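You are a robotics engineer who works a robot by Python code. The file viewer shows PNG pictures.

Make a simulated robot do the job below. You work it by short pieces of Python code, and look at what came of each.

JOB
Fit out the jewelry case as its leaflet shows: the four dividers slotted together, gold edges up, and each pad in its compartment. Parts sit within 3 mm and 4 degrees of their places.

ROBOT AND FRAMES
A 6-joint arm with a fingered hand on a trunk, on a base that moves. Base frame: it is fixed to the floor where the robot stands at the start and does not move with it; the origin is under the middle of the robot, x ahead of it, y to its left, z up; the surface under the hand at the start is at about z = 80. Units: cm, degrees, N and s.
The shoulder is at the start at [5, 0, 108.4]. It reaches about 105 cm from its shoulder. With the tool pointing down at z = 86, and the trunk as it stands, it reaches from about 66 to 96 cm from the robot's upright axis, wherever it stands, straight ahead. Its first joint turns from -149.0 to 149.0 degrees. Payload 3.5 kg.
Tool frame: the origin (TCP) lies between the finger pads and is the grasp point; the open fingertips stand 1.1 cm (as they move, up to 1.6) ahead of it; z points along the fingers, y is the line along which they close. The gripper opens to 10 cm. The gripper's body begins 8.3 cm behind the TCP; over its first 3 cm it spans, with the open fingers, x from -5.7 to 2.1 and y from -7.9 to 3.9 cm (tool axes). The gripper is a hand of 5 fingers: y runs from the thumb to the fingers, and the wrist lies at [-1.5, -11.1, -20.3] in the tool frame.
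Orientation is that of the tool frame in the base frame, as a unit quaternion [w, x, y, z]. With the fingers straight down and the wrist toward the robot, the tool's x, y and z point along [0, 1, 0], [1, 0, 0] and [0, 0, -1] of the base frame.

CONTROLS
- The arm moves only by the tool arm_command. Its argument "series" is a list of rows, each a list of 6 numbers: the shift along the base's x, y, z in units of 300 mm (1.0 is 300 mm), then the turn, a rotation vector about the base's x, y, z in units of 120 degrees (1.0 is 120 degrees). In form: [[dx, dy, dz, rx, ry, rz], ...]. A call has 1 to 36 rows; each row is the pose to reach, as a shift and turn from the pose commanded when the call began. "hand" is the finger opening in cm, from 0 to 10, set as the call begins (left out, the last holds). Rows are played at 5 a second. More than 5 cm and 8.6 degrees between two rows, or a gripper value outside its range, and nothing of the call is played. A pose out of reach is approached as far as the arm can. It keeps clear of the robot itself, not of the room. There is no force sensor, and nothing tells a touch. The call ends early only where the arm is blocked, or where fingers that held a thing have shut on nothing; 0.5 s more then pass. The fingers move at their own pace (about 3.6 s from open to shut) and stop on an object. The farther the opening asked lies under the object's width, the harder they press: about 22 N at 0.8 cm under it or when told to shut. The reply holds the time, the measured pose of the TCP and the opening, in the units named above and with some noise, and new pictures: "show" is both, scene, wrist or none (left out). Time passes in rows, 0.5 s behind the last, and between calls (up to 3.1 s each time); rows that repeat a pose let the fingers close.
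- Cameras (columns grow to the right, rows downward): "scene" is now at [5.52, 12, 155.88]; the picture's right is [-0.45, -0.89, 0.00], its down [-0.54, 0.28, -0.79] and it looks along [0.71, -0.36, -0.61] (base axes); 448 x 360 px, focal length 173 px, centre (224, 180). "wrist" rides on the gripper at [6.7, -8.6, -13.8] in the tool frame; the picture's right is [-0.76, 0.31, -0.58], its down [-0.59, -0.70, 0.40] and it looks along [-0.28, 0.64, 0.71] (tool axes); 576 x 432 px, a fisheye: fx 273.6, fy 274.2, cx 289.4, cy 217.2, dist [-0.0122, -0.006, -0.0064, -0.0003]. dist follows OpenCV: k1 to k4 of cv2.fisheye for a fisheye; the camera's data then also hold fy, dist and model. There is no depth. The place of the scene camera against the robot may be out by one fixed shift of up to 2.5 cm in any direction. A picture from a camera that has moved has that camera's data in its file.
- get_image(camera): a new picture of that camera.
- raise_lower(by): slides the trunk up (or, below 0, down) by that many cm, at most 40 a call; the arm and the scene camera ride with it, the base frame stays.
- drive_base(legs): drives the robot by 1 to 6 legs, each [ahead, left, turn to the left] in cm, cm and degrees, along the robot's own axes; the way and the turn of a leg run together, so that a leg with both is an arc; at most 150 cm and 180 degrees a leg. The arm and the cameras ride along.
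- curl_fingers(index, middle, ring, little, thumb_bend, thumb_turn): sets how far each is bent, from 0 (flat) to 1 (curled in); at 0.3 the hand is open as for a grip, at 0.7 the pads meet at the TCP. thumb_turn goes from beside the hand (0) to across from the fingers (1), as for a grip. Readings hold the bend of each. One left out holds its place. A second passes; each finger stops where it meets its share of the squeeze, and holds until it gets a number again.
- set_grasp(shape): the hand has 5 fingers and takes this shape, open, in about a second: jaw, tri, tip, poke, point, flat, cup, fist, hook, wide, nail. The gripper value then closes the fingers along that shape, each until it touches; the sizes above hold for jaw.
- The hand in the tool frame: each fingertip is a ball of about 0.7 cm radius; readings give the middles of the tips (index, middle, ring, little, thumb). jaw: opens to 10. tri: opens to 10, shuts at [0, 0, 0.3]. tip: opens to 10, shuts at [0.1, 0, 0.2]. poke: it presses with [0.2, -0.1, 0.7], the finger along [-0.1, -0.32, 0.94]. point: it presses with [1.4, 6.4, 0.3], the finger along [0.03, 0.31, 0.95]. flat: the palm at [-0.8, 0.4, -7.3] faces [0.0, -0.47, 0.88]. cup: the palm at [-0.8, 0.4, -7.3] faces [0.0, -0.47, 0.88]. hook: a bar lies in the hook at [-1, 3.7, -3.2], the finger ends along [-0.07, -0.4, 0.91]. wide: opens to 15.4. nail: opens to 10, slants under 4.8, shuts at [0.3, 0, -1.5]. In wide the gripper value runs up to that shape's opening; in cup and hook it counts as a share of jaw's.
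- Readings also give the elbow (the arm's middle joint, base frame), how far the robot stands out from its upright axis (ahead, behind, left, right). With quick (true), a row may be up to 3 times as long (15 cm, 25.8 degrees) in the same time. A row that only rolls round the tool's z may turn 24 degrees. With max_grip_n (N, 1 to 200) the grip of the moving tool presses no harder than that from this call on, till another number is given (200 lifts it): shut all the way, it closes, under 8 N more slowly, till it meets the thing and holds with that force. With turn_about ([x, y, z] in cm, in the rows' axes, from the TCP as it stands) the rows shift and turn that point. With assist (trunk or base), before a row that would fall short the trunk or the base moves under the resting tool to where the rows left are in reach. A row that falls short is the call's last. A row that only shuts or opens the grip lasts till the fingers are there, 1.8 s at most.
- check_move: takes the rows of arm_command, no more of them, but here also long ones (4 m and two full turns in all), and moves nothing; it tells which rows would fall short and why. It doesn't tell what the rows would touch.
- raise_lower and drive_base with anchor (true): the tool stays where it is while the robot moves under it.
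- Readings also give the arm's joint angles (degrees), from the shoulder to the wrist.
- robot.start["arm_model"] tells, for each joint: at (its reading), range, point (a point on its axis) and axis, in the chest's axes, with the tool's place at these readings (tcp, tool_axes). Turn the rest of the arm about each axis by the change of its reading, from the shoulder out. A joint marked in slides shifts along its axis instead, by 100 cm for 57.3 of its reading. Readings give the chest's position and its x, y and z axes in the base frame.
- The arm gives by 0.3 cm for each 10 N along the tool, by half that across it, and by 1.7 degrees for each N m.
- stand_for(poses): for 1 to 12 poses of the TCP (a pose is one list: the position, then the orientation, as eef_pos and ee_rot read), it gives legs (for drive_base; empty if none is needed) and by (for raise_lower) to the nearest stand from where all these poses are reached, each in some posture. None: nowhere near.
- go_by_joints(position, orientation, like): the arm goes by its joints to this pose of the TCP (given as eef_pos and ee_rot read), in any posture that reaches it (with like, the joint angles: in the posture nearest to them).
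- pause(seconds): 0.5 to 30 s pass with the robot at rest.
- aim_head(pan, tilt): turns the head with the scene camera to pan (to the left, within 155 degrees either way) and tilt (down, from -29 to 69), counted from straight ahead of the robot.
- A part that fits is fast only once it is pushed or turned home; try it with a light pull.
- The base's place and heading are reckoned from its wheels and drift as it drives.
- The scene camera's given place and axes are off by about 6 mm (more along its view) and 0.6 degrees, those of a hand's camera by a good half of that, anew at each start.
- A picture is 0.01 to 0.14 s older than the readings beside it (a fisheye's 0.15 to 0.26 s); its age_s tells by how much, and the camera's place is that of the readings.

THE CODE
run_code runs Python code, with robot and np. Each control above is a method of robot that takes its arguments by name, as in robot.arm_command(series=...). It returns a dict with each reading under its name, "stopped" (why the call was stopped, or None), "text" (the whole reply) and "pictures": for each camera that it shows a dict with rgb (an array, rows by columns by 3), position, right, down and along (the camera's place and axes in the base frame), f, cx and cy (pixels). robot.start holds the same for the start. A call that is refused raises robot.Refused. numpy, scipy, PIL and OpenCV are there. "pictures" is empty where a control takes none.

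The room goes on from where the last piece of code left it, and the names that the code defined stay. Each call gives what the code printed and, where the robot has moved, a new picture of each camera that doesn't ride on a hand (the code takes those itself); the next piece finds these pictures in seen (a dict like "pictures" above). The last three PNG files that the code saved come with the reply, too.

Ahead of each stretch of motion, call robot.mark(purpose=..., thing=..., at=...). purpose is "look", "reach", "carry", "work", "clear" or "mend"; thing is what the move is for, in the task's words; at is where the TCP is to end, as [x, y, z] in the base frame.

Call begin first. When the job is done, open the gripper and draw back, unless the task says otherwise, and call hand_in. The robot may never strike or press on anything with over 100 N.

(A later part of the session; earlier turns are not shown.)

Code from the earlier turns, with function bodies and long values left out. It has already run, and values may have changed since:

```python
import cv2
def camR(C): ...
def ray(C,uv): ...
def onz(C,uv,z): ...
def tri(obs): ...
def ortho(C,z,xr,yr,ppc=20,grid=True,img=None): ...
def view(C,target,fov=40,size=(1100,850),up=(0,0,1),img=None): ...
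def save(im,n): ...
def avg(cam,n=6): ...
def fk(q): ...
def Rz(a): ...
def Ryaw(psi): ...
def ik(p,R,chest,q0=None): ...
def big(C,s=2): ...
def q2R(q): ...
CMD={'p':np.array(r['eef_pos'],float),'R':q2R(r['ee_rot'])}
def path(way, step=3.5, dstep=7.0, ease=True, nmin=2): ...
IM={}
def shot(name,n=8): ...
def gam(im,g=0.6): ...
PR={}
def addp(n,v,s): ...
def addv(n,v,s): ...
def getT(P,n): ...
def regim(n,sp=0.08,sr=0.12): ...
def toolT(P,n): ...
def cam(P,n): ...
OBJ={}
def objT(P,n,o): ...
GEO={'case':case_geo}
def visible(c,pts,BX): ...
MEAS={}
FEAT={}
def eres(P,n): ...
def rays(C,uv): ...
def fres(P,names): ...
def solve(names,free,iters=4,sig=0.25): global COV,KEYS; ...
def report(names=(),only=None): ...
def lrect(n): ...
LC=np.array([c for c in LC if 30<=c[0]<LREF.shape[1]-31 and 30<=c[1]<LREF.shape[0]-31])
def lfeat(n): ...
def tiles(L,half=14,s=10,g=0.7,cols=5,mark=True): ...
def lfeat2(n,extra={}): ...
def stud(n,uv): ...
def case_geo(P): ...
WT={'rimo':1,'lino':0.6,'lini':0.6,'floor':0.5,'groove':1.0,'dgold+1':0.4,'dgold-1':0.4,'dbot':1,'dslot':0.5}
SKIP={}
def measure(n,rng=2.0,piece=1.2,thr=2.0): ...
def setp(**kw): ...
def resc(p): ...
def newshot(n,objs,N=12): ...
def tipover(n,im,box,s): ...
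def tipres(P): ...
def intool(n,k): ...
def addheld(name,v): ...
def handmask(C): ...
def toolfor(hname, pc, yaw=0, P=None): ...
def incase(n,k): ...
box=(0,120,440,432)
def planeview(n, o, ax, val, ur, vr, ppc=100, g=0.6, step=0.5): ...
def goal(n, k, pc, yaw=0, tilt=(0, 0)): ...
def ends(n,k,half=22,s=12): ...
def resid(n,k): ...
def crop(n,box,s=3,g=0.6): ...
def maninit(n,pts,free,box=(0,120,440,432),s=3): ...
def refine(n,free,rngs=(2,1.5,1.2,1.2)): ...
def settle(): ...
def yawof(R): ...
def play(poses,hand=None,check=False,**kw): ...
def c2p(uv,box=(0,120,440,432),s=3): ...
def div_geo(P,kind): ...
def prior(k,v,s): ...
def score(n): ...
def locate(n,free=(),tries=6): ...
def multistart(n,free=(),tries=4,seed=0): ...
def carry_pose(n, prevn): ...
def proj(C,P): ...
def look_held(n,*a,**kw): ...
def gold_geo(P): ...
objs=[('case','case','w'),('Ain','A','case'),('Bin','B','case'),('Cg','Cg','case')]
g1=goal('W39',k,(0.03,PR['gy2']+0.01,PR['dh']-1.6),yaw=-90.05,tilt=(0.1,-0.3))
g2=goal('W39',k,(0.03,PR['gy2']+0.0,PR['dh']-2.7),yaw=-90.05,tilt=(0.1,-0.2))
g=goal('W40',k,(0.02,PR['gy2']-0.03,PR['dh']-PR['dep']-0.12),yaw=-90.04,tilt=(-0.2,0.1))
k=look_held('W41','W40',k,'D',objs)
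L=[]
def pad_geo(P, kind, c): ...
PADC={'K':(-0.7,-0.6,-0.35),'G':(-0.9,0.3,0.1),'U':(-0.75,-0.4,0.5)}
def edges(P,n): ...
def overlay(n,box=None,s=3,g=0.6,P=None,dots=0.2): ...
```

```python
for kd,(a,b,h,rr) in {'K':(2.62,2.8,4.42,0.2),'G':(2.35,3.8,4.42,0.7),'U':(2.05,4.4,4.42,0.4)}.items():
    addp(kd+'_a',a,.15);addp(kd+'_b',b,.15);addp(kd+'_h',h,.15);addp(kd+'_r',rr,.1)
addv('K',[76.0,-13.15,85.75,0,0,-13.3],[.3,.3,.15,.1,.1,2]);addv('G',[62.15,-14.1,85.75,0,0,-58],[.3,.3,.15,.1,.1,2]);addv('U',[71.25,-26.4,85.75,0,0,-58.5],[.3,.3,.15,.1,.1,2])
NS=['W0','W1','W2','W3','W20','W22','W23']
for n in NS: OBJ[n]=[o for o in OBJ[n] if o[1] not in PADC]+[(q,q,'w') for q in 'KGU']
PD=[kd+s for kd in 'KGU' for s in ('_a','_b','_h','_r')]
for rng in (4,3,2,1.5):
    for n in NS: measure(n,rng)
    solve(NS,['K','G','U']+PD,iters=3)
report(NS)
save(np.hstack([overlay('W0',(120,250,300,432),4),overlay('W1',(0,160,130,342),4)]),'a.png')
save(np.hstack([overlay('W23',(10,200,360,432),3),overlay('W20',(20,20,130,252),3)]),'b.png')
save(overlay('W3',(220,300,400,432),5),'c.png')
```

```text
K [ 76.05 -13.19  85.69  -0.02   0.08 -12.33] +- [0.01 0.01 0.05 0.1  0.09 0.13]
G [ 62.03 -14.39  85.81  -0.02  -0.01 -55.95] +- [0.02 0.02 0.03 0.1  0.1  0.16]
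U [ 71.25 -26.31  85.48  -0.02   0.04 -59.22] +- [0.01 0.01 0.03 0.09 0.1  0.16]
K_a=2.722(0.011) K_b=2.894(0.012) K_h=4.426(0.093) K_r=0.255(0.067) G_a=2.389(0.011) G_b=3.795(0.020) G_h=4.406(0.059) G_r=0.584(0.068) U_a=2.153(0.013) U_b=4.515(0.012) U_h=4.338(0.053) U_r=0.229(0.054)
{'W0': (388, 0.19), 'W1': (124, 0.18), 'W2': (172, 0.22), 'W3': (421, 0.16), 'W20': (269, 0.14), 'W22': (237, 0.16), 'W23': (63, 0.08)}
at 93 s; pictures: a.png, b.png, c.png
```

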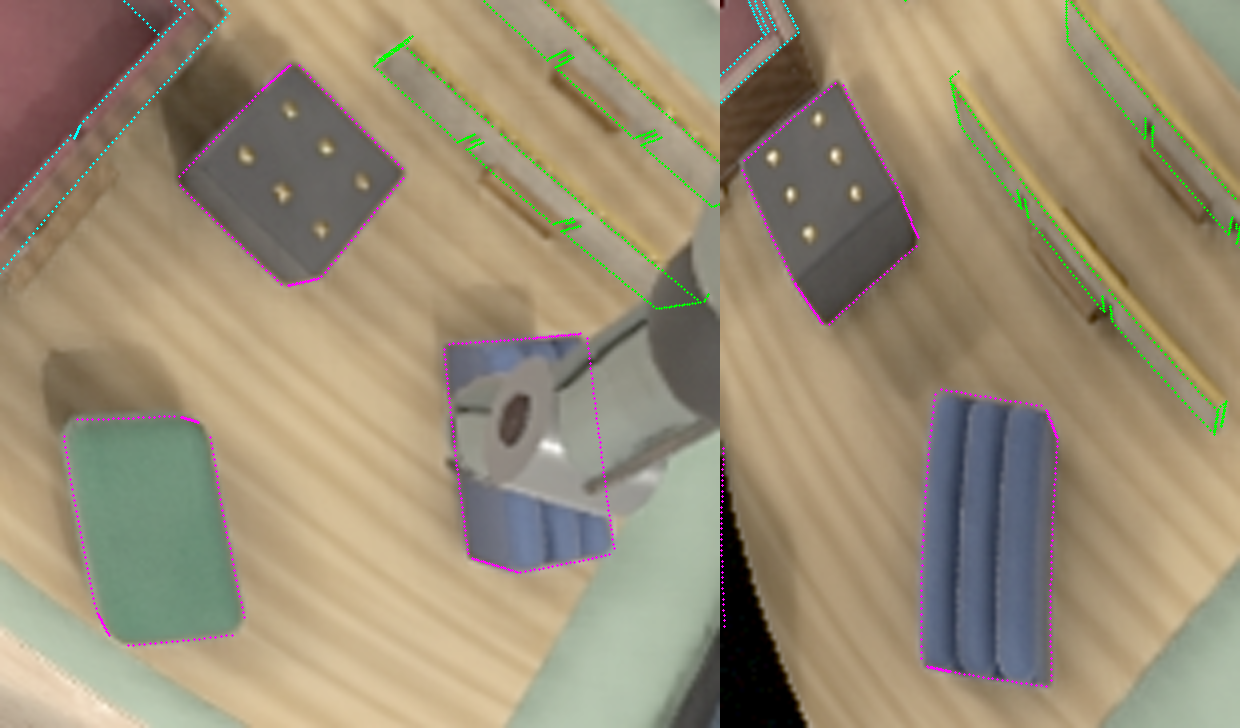

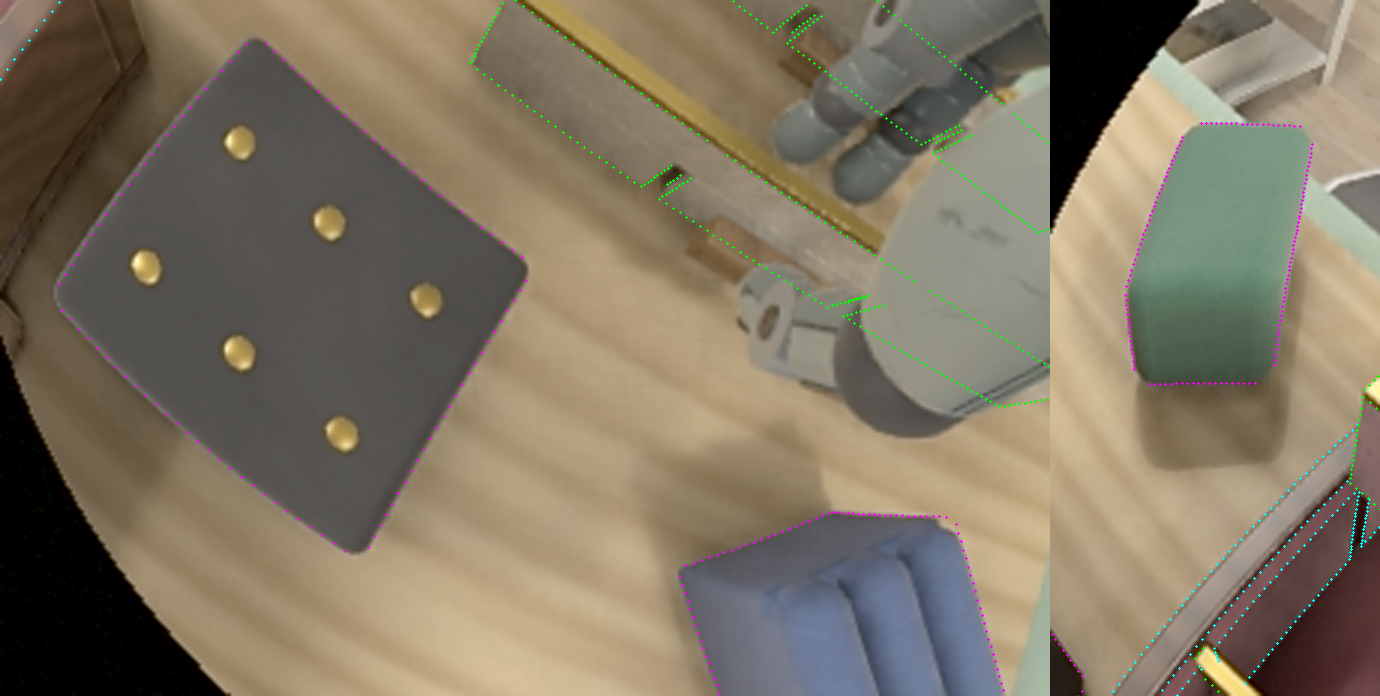

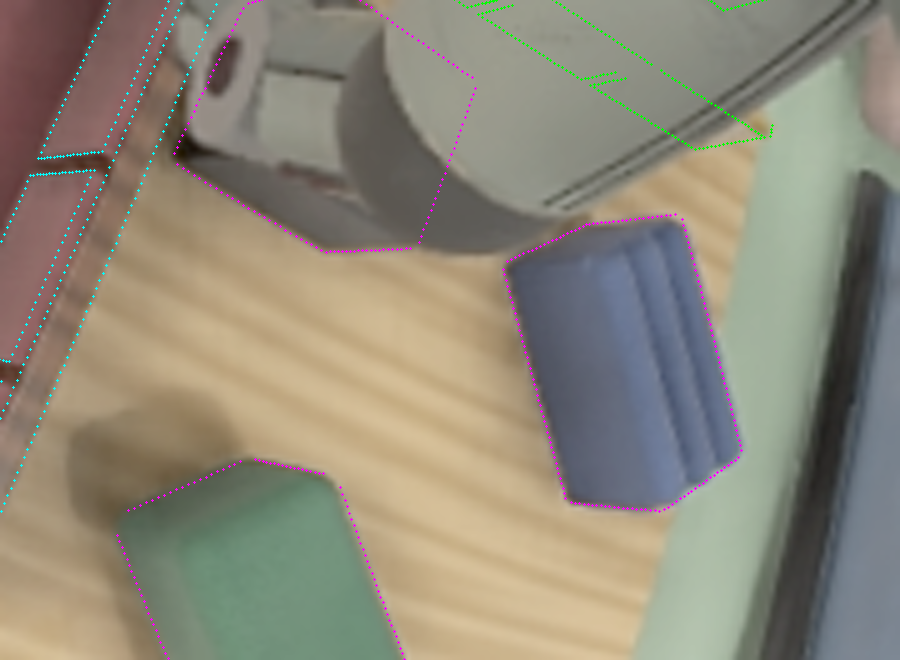

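```python
addv('Din',[0,PR['gy2'],PR['dh']-PR['dep'],0,0,-90],[.05,.05,.1,.1,.7,.2])
pK,RK=getT(PR,'K');gK=pK+RK@[0.08,-0.1,-0.4];print(gK)
robot.mark(purpose='clear',thing='far short divider',at=[float(x) for x in CMD['p']+[0,0,3.5]])
r=play([(CMD['p'],CMD['R'])],hand=2.4)
robot.mark(purpose='reach',thing='black pad',at=[float(x) for x in gK])
p0=CMD['p'].copy();y0=yawof(CMD['R']);y1=-12.6;print(y0)
way=[(p0+[0,0,3.0],CMD['R'])]
for f in (0.25,0.55,0.85):
    p=p0+(gK-p0)*f;p[2]=89.8;way.append((p,Ryaw(y0+(y1-y0)*f)))
way+=[(gK+[0,0,2.8],Ryaw(y1)),(gK,Ryaw(y1))]
poses=path(way,step=2.2,dstep=7.8)
ck=play(poses,check=True);print(ck['text'])
if ck['text'].startswith('every row'):
    r=play(poses,hand=7.4);settle();print(r['fingertips'])
    objs=[('case','case','w'),('Ain','A','case'),('Bin','B','case'),('Cin','C','case'),('Din','D','case')]
    newshot('W42',objs+[(q,q,'w') for q in 'KGU']);regim('W42',0.15,0.2);locate('W42',tries=1);print(intool('W42','K'));save(tipover('W42',overlay('W42',box,3),box,3),'a.png')
```

```text
[ 76.1  -13.31  85.29]
t 94.4 rows 1 stopped None pos [71.72, 3.67, 84.65] err [-0.07  0.02  0.11] [-0.11 -0.06  0.11] gap 2.44 q [-34.6, 77.9, 0.0, 16.2, -24.5, -105.1, 136.6] chest z 121.31
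-103.08107998872062
every row is in reach
fingertips at the last pose, as now bent (base frame): [[78.1, -12.9, 84.9], [77.7, -14.4, 85.0], [73.9, -15.2, 89.5], [73.8, -16.1, 90.4], [74.1, -12.9, 85.1]]
t 98.1 rows 16 stopped None pos [76.02, -13.31, 86.52] err [-0.08 -0.    1.23] [-0.41 -2.24  0.26] gap 7.24 q [-16.3, 74.8, 0.0, 5.3, -26.4, -42.4, 42.9] chest z 121.24
t 98.6 err [-0.1   0.01  1.28] [-0.59 -2.38  0.26] 7.28
[[0.84, 4.47, 0.33], [-0.85, 4.32, 0.25], [-2.38, -1.71, -4.14], [-3.26, -1.62, -4.99], [-0.03, -4.51, 0.29]]
leaflet points 34
scores [56, 56]
W42 [ 0.02  0.2  -0.08  0.31 -0.08  0.14] +- [0.   0.   0.01 0.02 0.03 0.02]

{'W42': (216, 0.3)}
tool vs cmd [0.   0.1  1.21] [-0.38 -2.49  0.38] tips [ 0.84  4.47  0.33 -0.94  4.31  0.32 -0.03 -4.51  0.29]
[-0.1  -0.   -0.81 -0.19  2.59 -0.11]
at 99 s; pictures: scene, a.png
```

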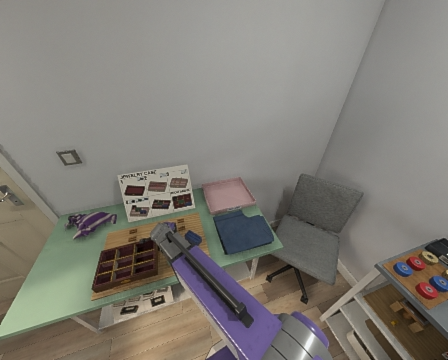

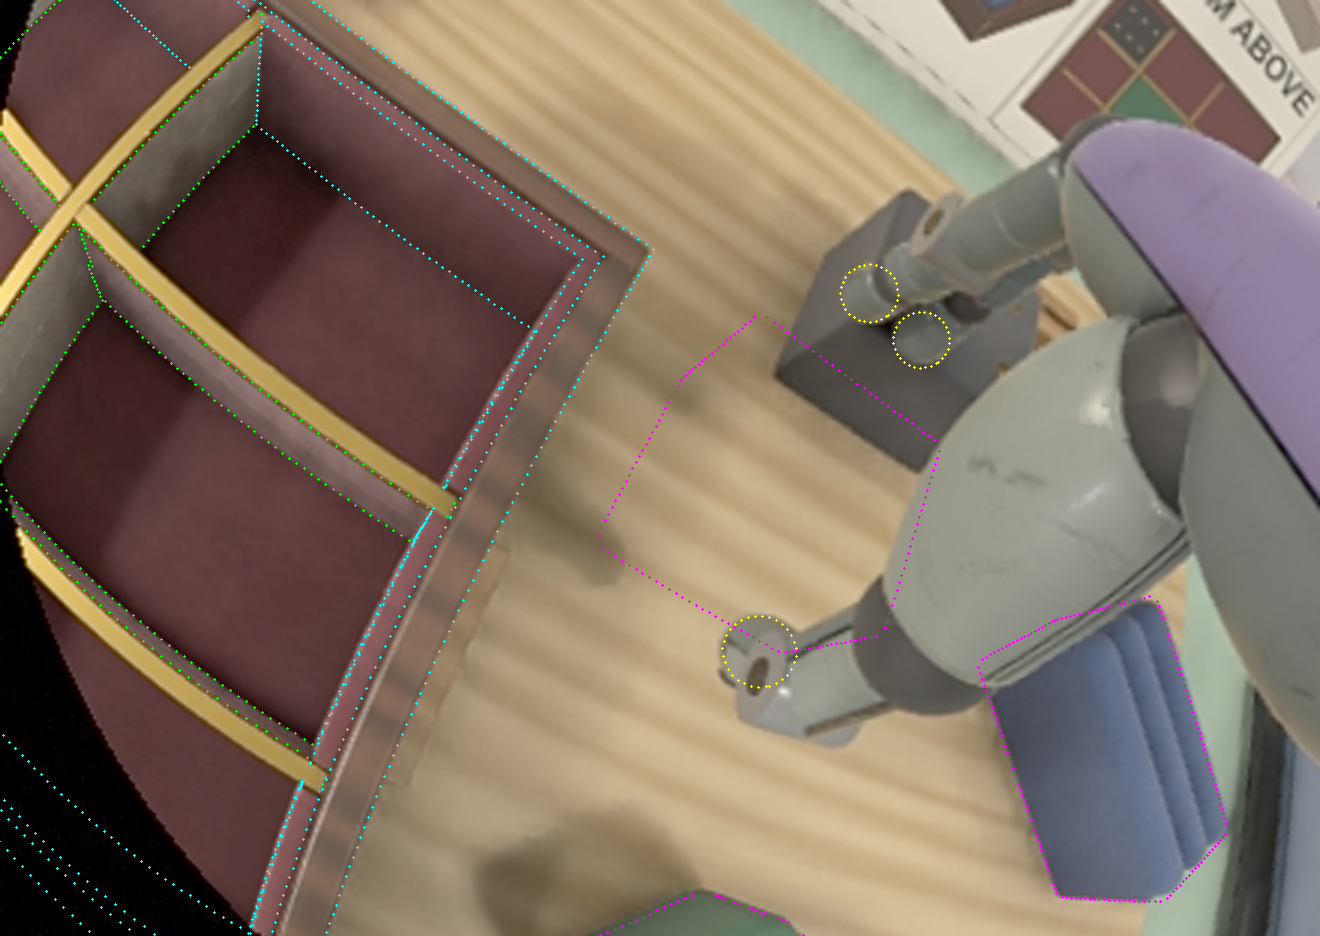

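```python
print(r['text']);print(np.array([p for p,_ in poses]))
save(crop('W42',(220,140,420,320),6),'a.png')
S=avg('scene',8);save(view(S,(78,-12,84),fov=25,size=(1000,800))['rgb'],'b.png')
save(ortho(cam(PR,'W42'),81.3,(68,95),(-26,-4),36,img=gam(IM['W42']['rgb'])),'c.png')
```

```text
t: 98.1
eef_pos: [76.02, -13.31, 86.52]
ee_rot: [0.015, 0.779, 0.627, 0.013]
finger_gap: 7.24
shape: tri
bend: [0.4, 0.42, 0.94, 0.96, 0.41, 0.99]
fingertips: [[0.84, 4.47, 0.33], [-0.85, 4.32, 0.25], [-2.38, -1.71, -4.14], [-3.26, -1.62, -4.99], [-0.03, -4.51, 0.29]]
joint angles: [-16.3, 74.8, 0.0, 5.3, -26.4, -42.4, 42.9]
elbow: [54.94, -14.88, 108.97]
joints allow a turn about the tool's z of: [140.0, -190.0]
trunk travel left (down, up): [-70.6, 0.4]
robot x, y, heading: [6.32, -27.78, -0.2]
stands out: [76.4, 33.3, 31.0, 31.0]
chest position: [5.99, -27.34, 121.24]
chest axes: [[1.0, -0.0034, 0.0017], [0.0034, 1.0, -0.0007], [-0.0017, 0.0007, 1.0]]
head pan, tilt: [-27.0, 37.5]
[[ 71.79   3.65  85.82]
 [ 71.79   3.64  87.67]
 [ 72.03   2.69  88.77]
 [ 72.49   0.89  89.55]
 [ 72.92  -0.79  89.8 ]
 [ 73.28  -2.22  89.8 ]
 [ 73.65  -3.65  89.8 ]
 [ 74.01  -5.08  89.8 ]
 [ 74.37  -6.51  89.8 ]
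 [ 74.74  -7.94  89.8 ]
 [ 75.1   -9.37  89.8 ]
 [ 75.47 -10.8   89.8 ]
 [ 75.92 -12.59  89.08]
 [ 76.1  -13.31  87.7 ]
 [ 76.1  -13.31  86.19]
 [ 76.1  -13.31  85.29]]
at 99 s; pictures: a.png, b.png, c.png
```

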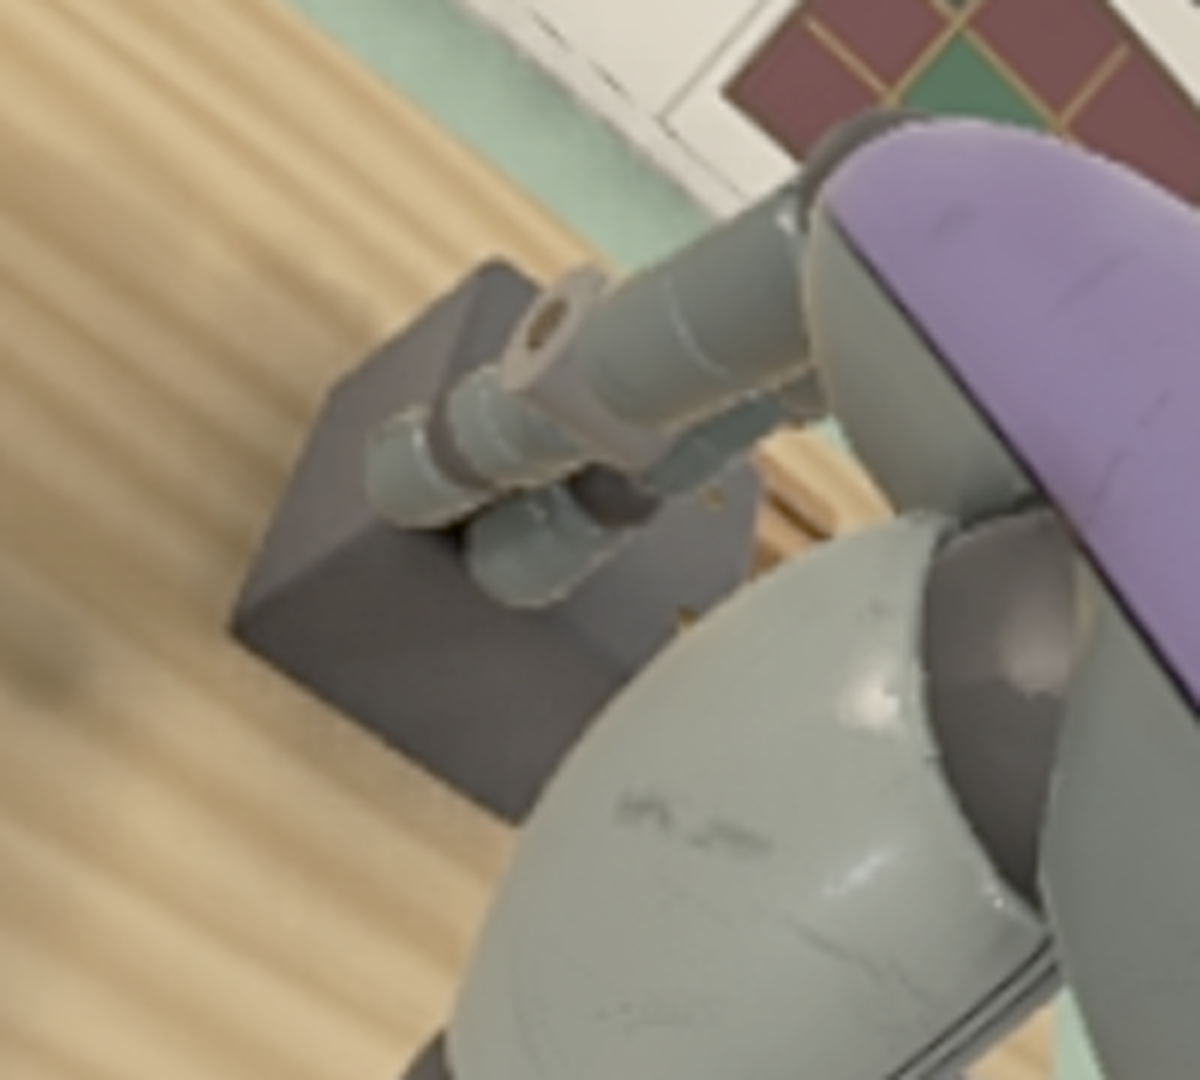

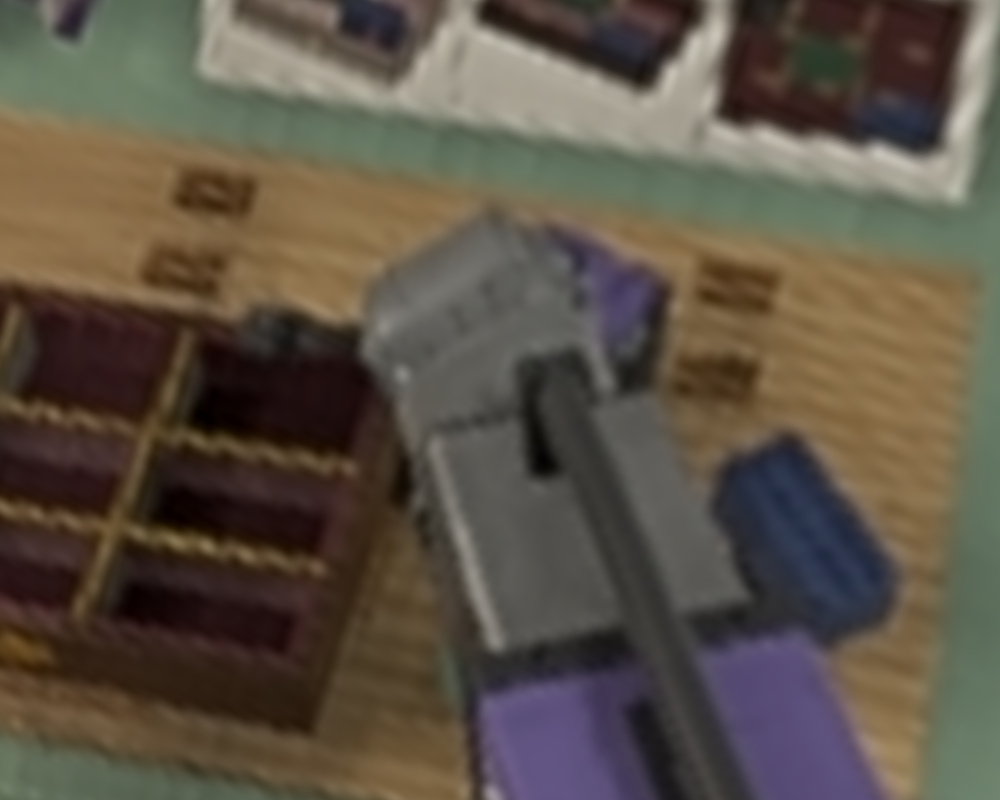

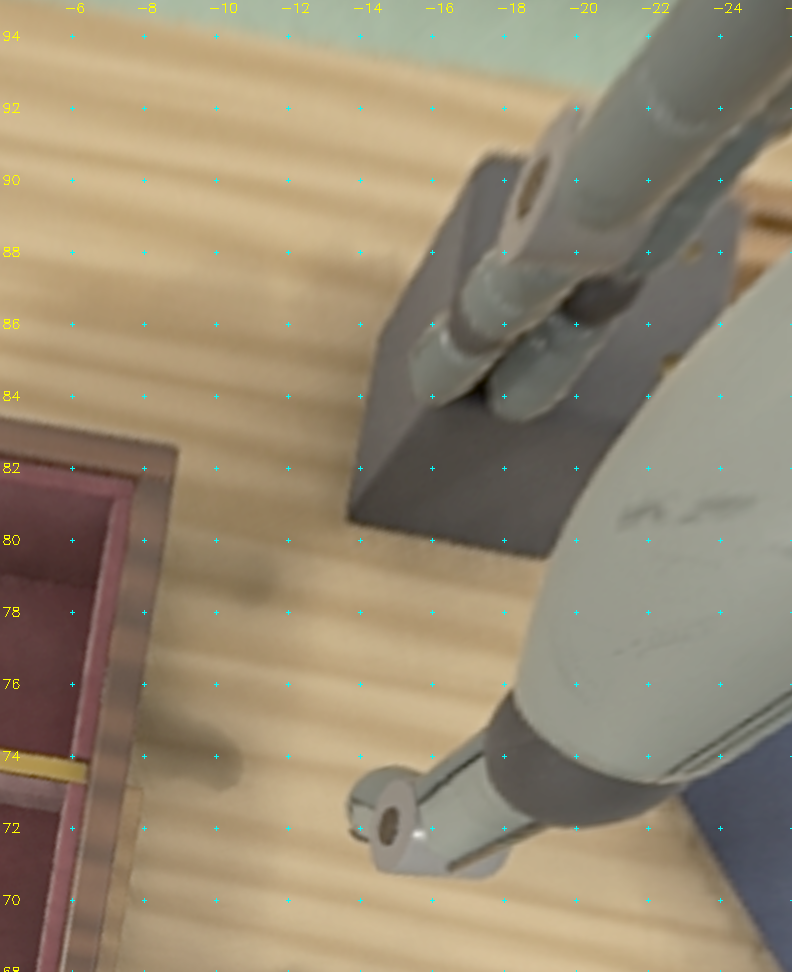

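```python
robot.mark(purpose='mend',thing='black pad',at=[76.1,-13.3,89.0])
r=play(path([(CMD['p']+[0,0,3.7],CMD['R'])],step=1.6));settle()
newshot('W43',objs+[(q,q,'w') for q in 'GU']);regim('W43',0.15,0.2);locate('W43',tries=1)
for n in ['W33','W34','W38','W41']: OBJ[n]=[o for o in OBJ[n] if o[1] not in PADC]+[('K','K','w')]
save(np.vstack([np.hstack([overlay('W33',(0,232,220,432),3),overlay('W34',(150,20,370,220),3)]),np.hstack([overlay('W38',(150,20,370,220),3),overlay('W41',(150,0,370,200),3)])]),'a.png')
save(overlay('W43',box,3),'b.png')
```

```text
t 100.4 rows 4 stopped None pos [76.06, -13.37, 89.03] err [-0.04 -0.06  0.04] [0.27 0.22 0.01] gap 7.47 q [-15.9, 78.0, 0.0, 5.1, -22.6, -46.8, 39.3] chest z 121.23
t 100.9 err [-0.05 -0.06  0.04] [0.27 0.22 0.01] 7.47
leaflet points 39
scores [64, 64]
W43 [ 0.02 -0.04 -0.05  0.23 -0.13  0.03] +- [0.01 0.   0.01 0.03 0.03 0.02]

{'W43': (237, 0.29)}
tool vs cmd [ 0.01  0.1  -0.02] [0.4  0.06 0.07] tips [ 0.84  4.47  0.33 -0.8   4.36  0.36 -0.03 -4.51  0.29]
at 101 s; pictures: scene, a.png, b.png
```

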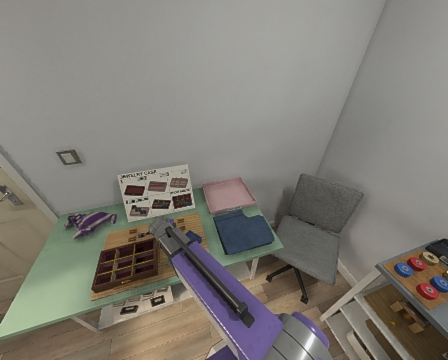

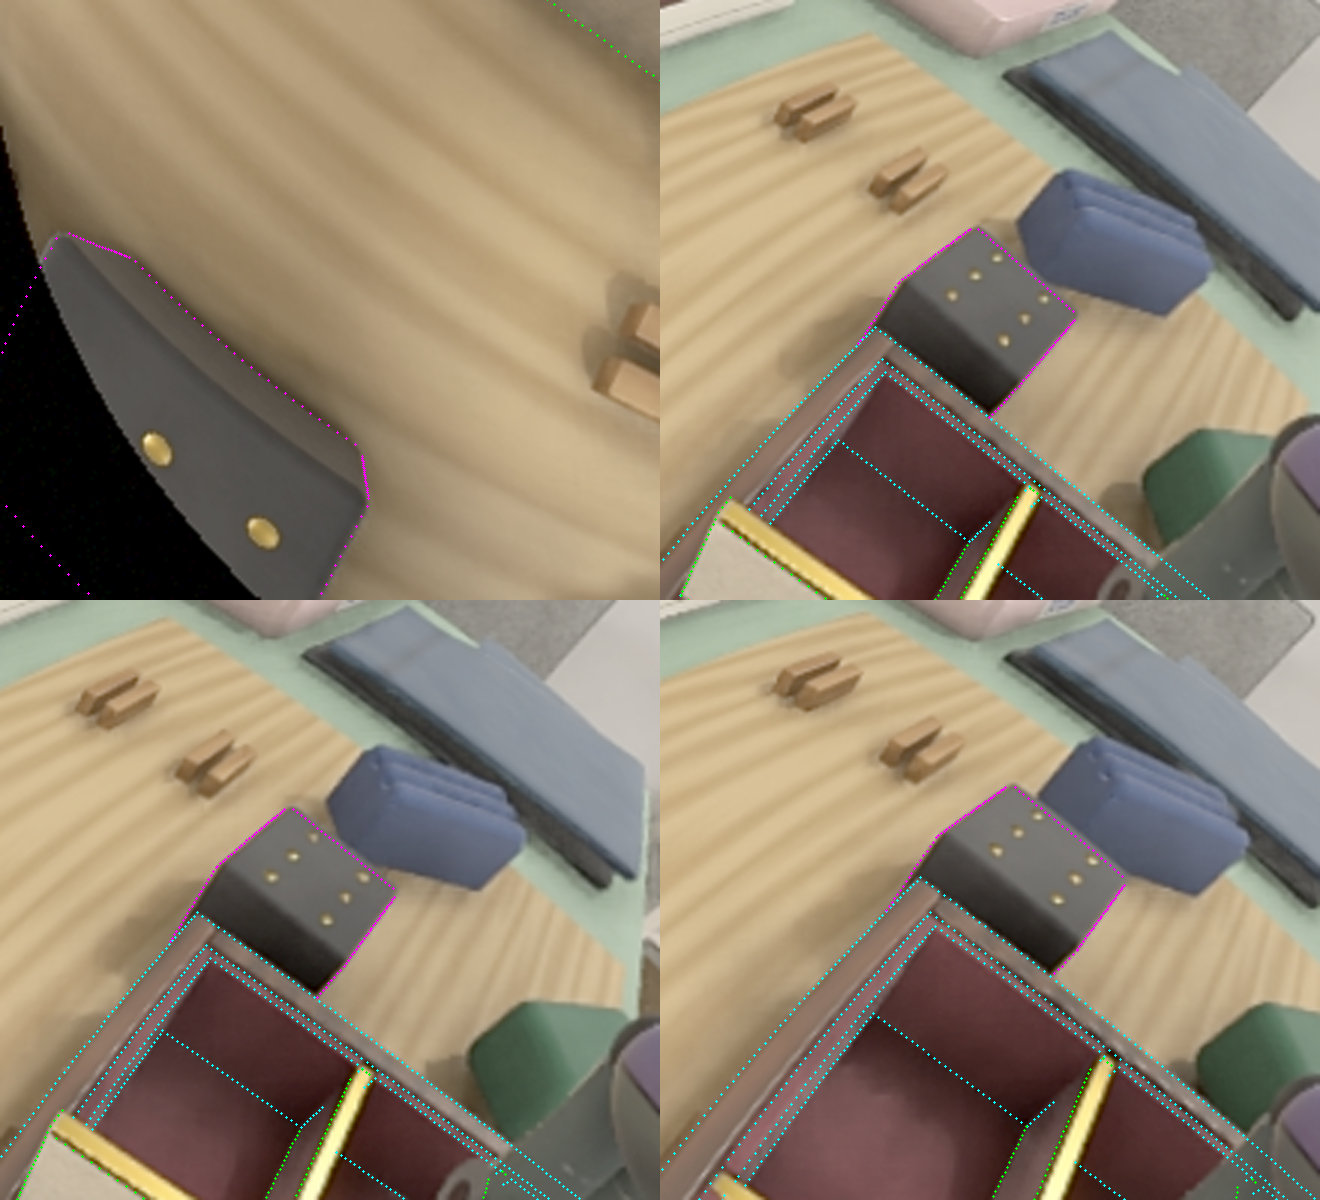

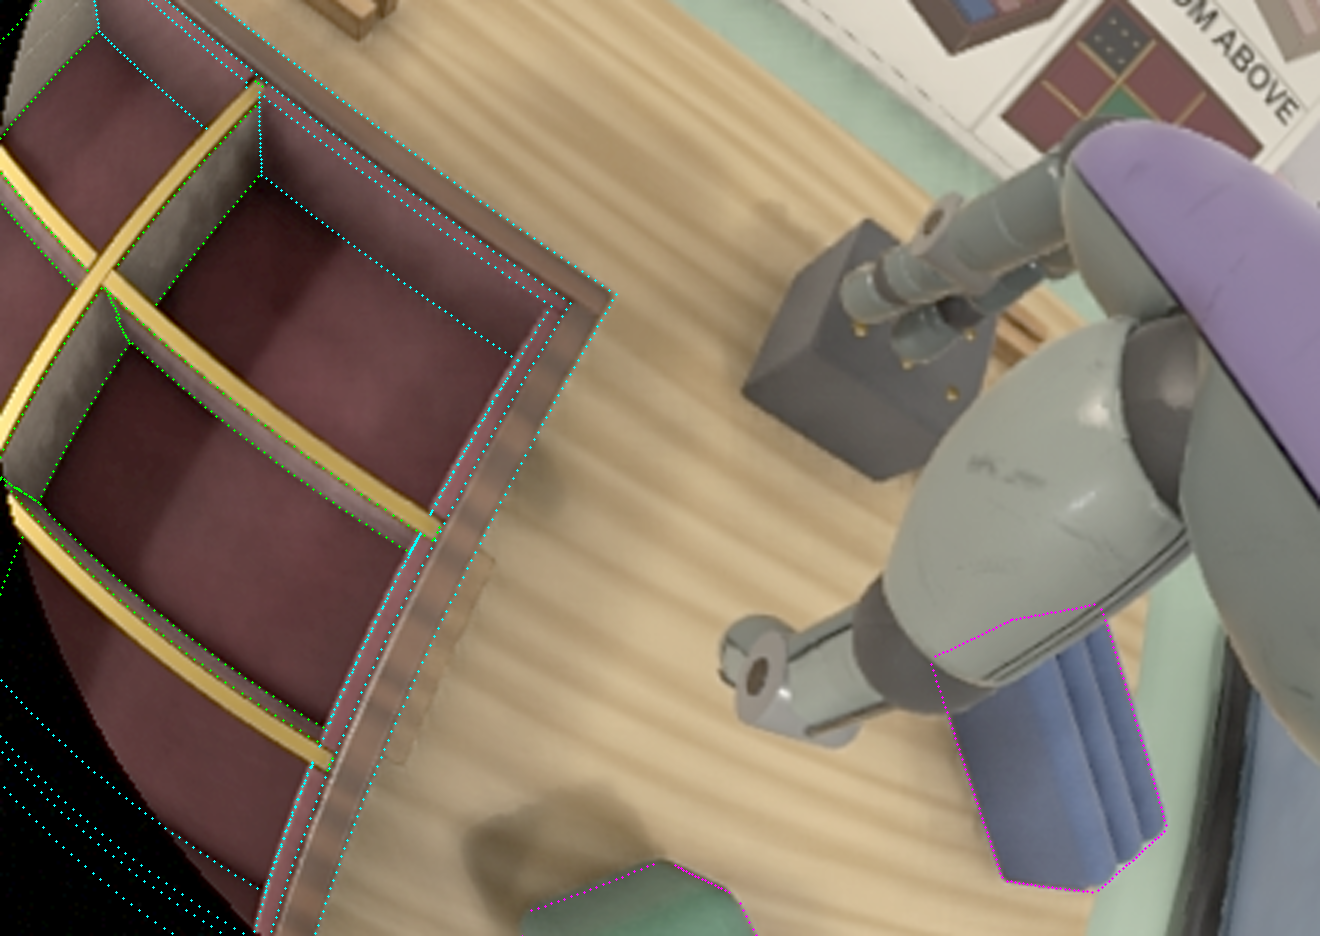

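```python
addv('K2',[82.6,-16.9,85.72,0,0,-11.5],[.5,.5,.03,.05,.05,3])
for kk in ('K_a','K_b'): PR[kk]-=0.04
for n in ['W42','W43']: OBJ[n]=objs+[('K2','K','w'),('G','G','w'),('U','U','w')]
maninit('W43',[('K2',(-2.62,2.8,-4.4),(743,391)),('K2',(-2.62,-2.8,-4.4),(880,481)),('K2',(2.6,2.8,0),(868,218))],['K2'])
oldcase=[PR['case.'+c] for c in 'xyzabc']
for rng in (3,2,1.5):
    for n in ['W42','W43']: measure(n,rng,piece=0.8)
    MS={n:MEAS[n] for n in ['W1','W2','W3','W4','W23']}
    for n in MS: MEAS[n]=np.zeros((0,7))
    solve(list(MS)+['W42','W43'],['K2','W42','W43','case']);MEAS.update(MS)
report(['W42','W43']);print(np.array(oldcase))
save(overlay('W43',box,3),'b.png')
```

```text
[ 82.61 -16.88  85.72  -0.     0.   -10.54] [-0.29  0.74 -0.27 -0.02  0.7  -0.82]
case [71.99  6.32 85.84 -0.01 -0.23 -8.99] +- [0.02 0.02 0.03 0.05 0.07 0.04]
W42 [-0.11  0.1  -0.19  0.17 -0.34  0.41] +- [0.01 0.01 0.02 0.04 0.03 0.03]
W43 [-0.14 -0.14 -0.16  0.13 -0.42  0.29] +- [0.01 0.01 0.02 0.04 0.04 0.03]
K2 [ 82.33 -16.79  85.71   0.    -0.   -10.4 ] +- [0.02 0.02 0.03 0.05 0.05 0.24]

{'W42': (270, 0.26), 'W43': (311, 0.27)}
[72.21  6.45 86.   -0.1  -0.04 -9.33]
at 101 s; pictures: b.png
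```

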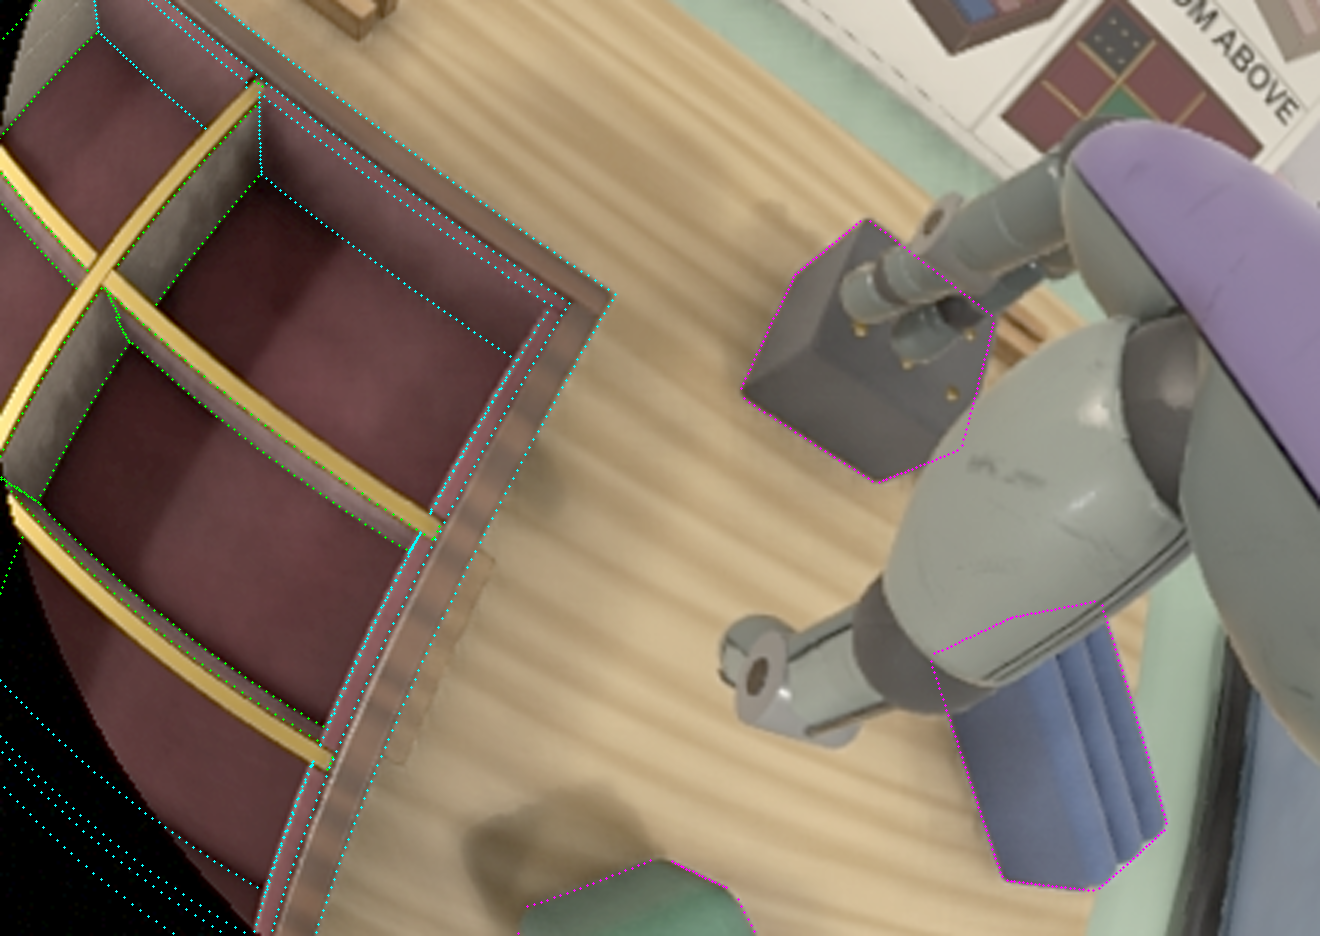

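```python
PR.update(zip(['case.'+c for c in 'xyzabc'],oldcase))
for rng in (3,2,1.5):
    for n in ['W42','W43']:
        if rng==3: regim(n,0.12,0.15)
        measure(n,rng,piece=0.8)
    if rng==3: PR['K2.x']+=0.2
    solve(['W2','W3','W4','W42','W43'],['K2','W42','W43','Din','Ain','Bin'])
report(['W42','W43'])
pK,RK=getT(PR,'K2');gK=pK+RK@[0.08,-0.1,-0.4];print(gK);yK=PR['K2.c']-0.1
robot.mark(purpose='reach',thing='black pad',at=[float(x) for x in gK])
r=play(path([(gK+[0,0,2.7],Ryaw(yK))],step=2.2))
newshot('W44',objs+[('K2','K','w'),('G','G','w'),('U','U','w')]);save(tipover('W44',overlay('W44',box,3),box,3),'a.png')
```

```text
Ain [ 2.19 -0.   -0.52 -0.01 -0.83  0.02] +- [0.02 0.02 0.07 0.1  0.12 0.06]
Bin [ -3.21  -0.02  -0.62  -0.    -0.59 180.11] +- [0.02 0.02 0.1  0.1  0.15 0.1 ]
Din [ -0.01  -2.63  -0.67   0.02   0.31 -89.82] +- [0.04 0.03 0.06 0.1  0.18 0.09]
W42 [ 0.05  0.18 -0.13  0.21 -0.15  0.1 ] +- [0.01 0.   0.01 0.03 0.03 0.02]
W43 [ 0.04 -0.06 -0.11  0.16 -0.23 -0.01] +- [0.01 0.   0.01 0.03 0.03 0.01]
K2 [ 82.48 -16.75  85.72   0.    -0.   -10.66] +- [0.02 0.01 0.03 0.05 0.05 0.24]

{'W42': (268, 0.16), 'W43': (301, 0.14)}
[ 82.54 -16.86  85.32]
t 102.5 rows 5 stopped None pos [82.56, -16.8, 88.09] err [0.02 0.06 0.07] [ 0.15 -0.18  0.05] gap 7.47 q [-10.8, 78.1, 0.0, 8.2, -17.9, -44.4, 30.4] chest z 121.23
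leaflet points 32
at 103 s; pictures: scene, a.png
```

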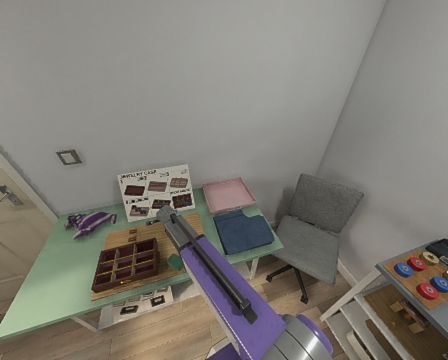

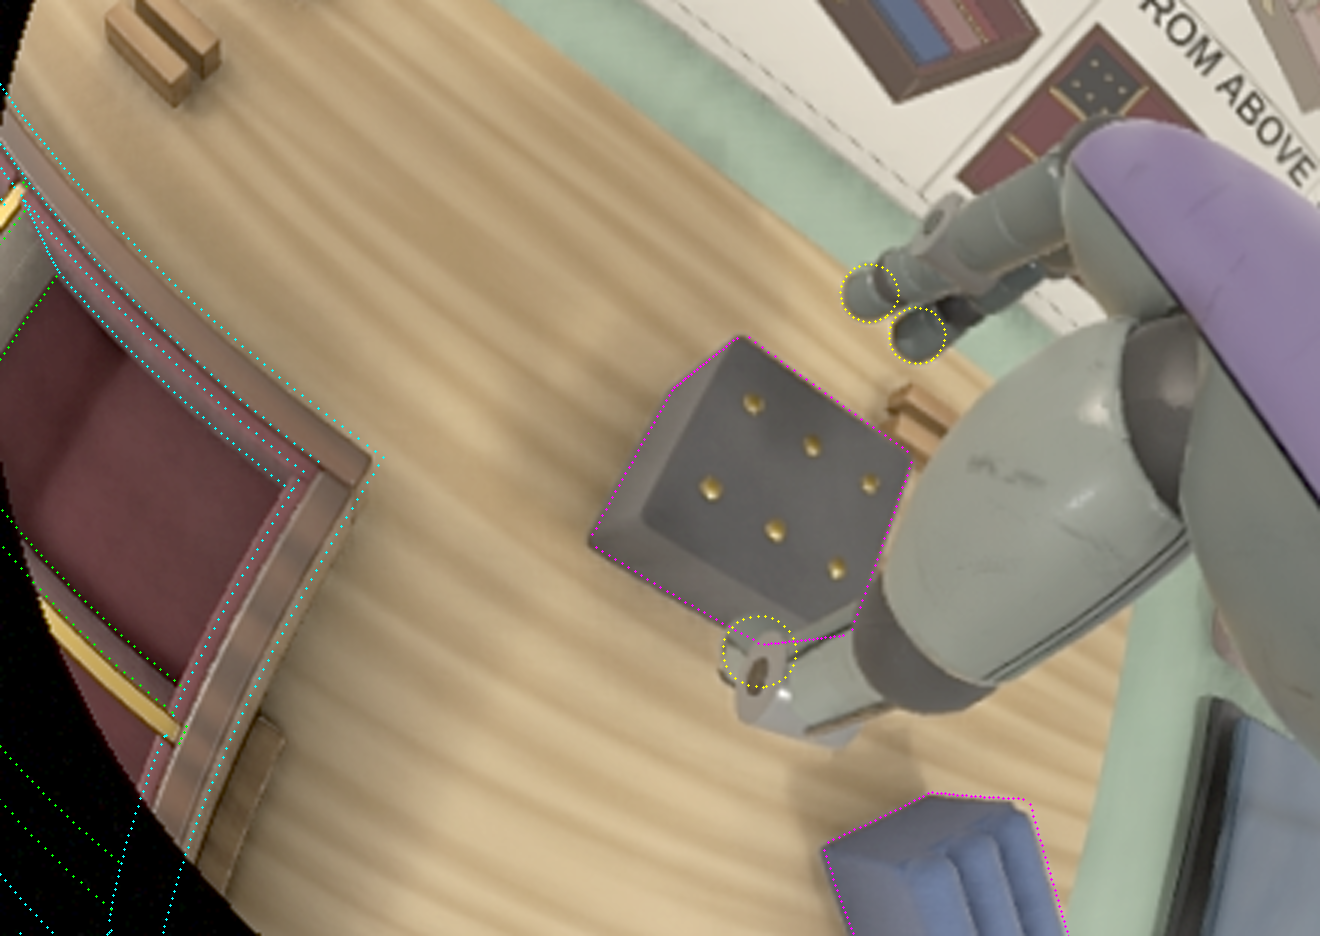

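```python
r=play(path([(gK,Ryaw(yK))],step=1.3))
newshot('W45',objs+[('K2','K','w'),('U','U','w')],6)
r=play([(CMD['p'],CMD['R'])],hand=0,max_grip_n=12);print(r['fingertips'])
newshot('W46',objs+[('K2','K','w'),('U','U','w')]);SKIP['W46']=('K2',);locate('W46',tries=0);print(intool('W46','K2'))
save(tipover('W46',overlay('W46',box,3),box,3),'a.png');save(crop('W46',(170,160,400,370),5),'b.png')
```

```text
t 103.6 rows 4 stopped None pos [82.47, -16.68, 85.38] err [-0.07  0.18  0.06] [ 0.15 -0.18  0.05] gap 7.47 q [-10.8, 75.7, 0.0, 8.6, -18.8, -42.1, 31.6] chest z 121.23
leaflet points 30
t 105.9 rows 1 stopped None pos [82.46, -16.68, 85.38] err [-0.08  0.18  0.06] [ 0.15 -0.18  0.05] gap 4.83 q [-10.8, 75.7, 0.0, 8.6, -18.8, -42.1, 31.6] chest z 121.23
[[0.85, 3.01, 0.39], [-0.9, 3.02, 0.39], [-2.29, -1.89, -4.83], [-3.11, -1.78, -5.65], [0.12, -3.39, 0.21]]
leaflet points 30
scores [23]
W46 [ 0.13  0.06 -0.08  0.1  -0.11  0.03] +- [0.   0.   0.01 0.05 0.03 0.02]

{'W46': (63, 0.18)}
tool vs cmd [ 0.05  0.22 -0.1 ] [ 0.1  -0.12  0.06] tips [ 0.85  3.01  0.39 -0.9   3.02  0.39  0.12 -3.39  0.21]
[-0.09 -0.12  0.5  -0.11  0.1   0.04]
at 106 s; pictures: scene, a.png, b.png
```

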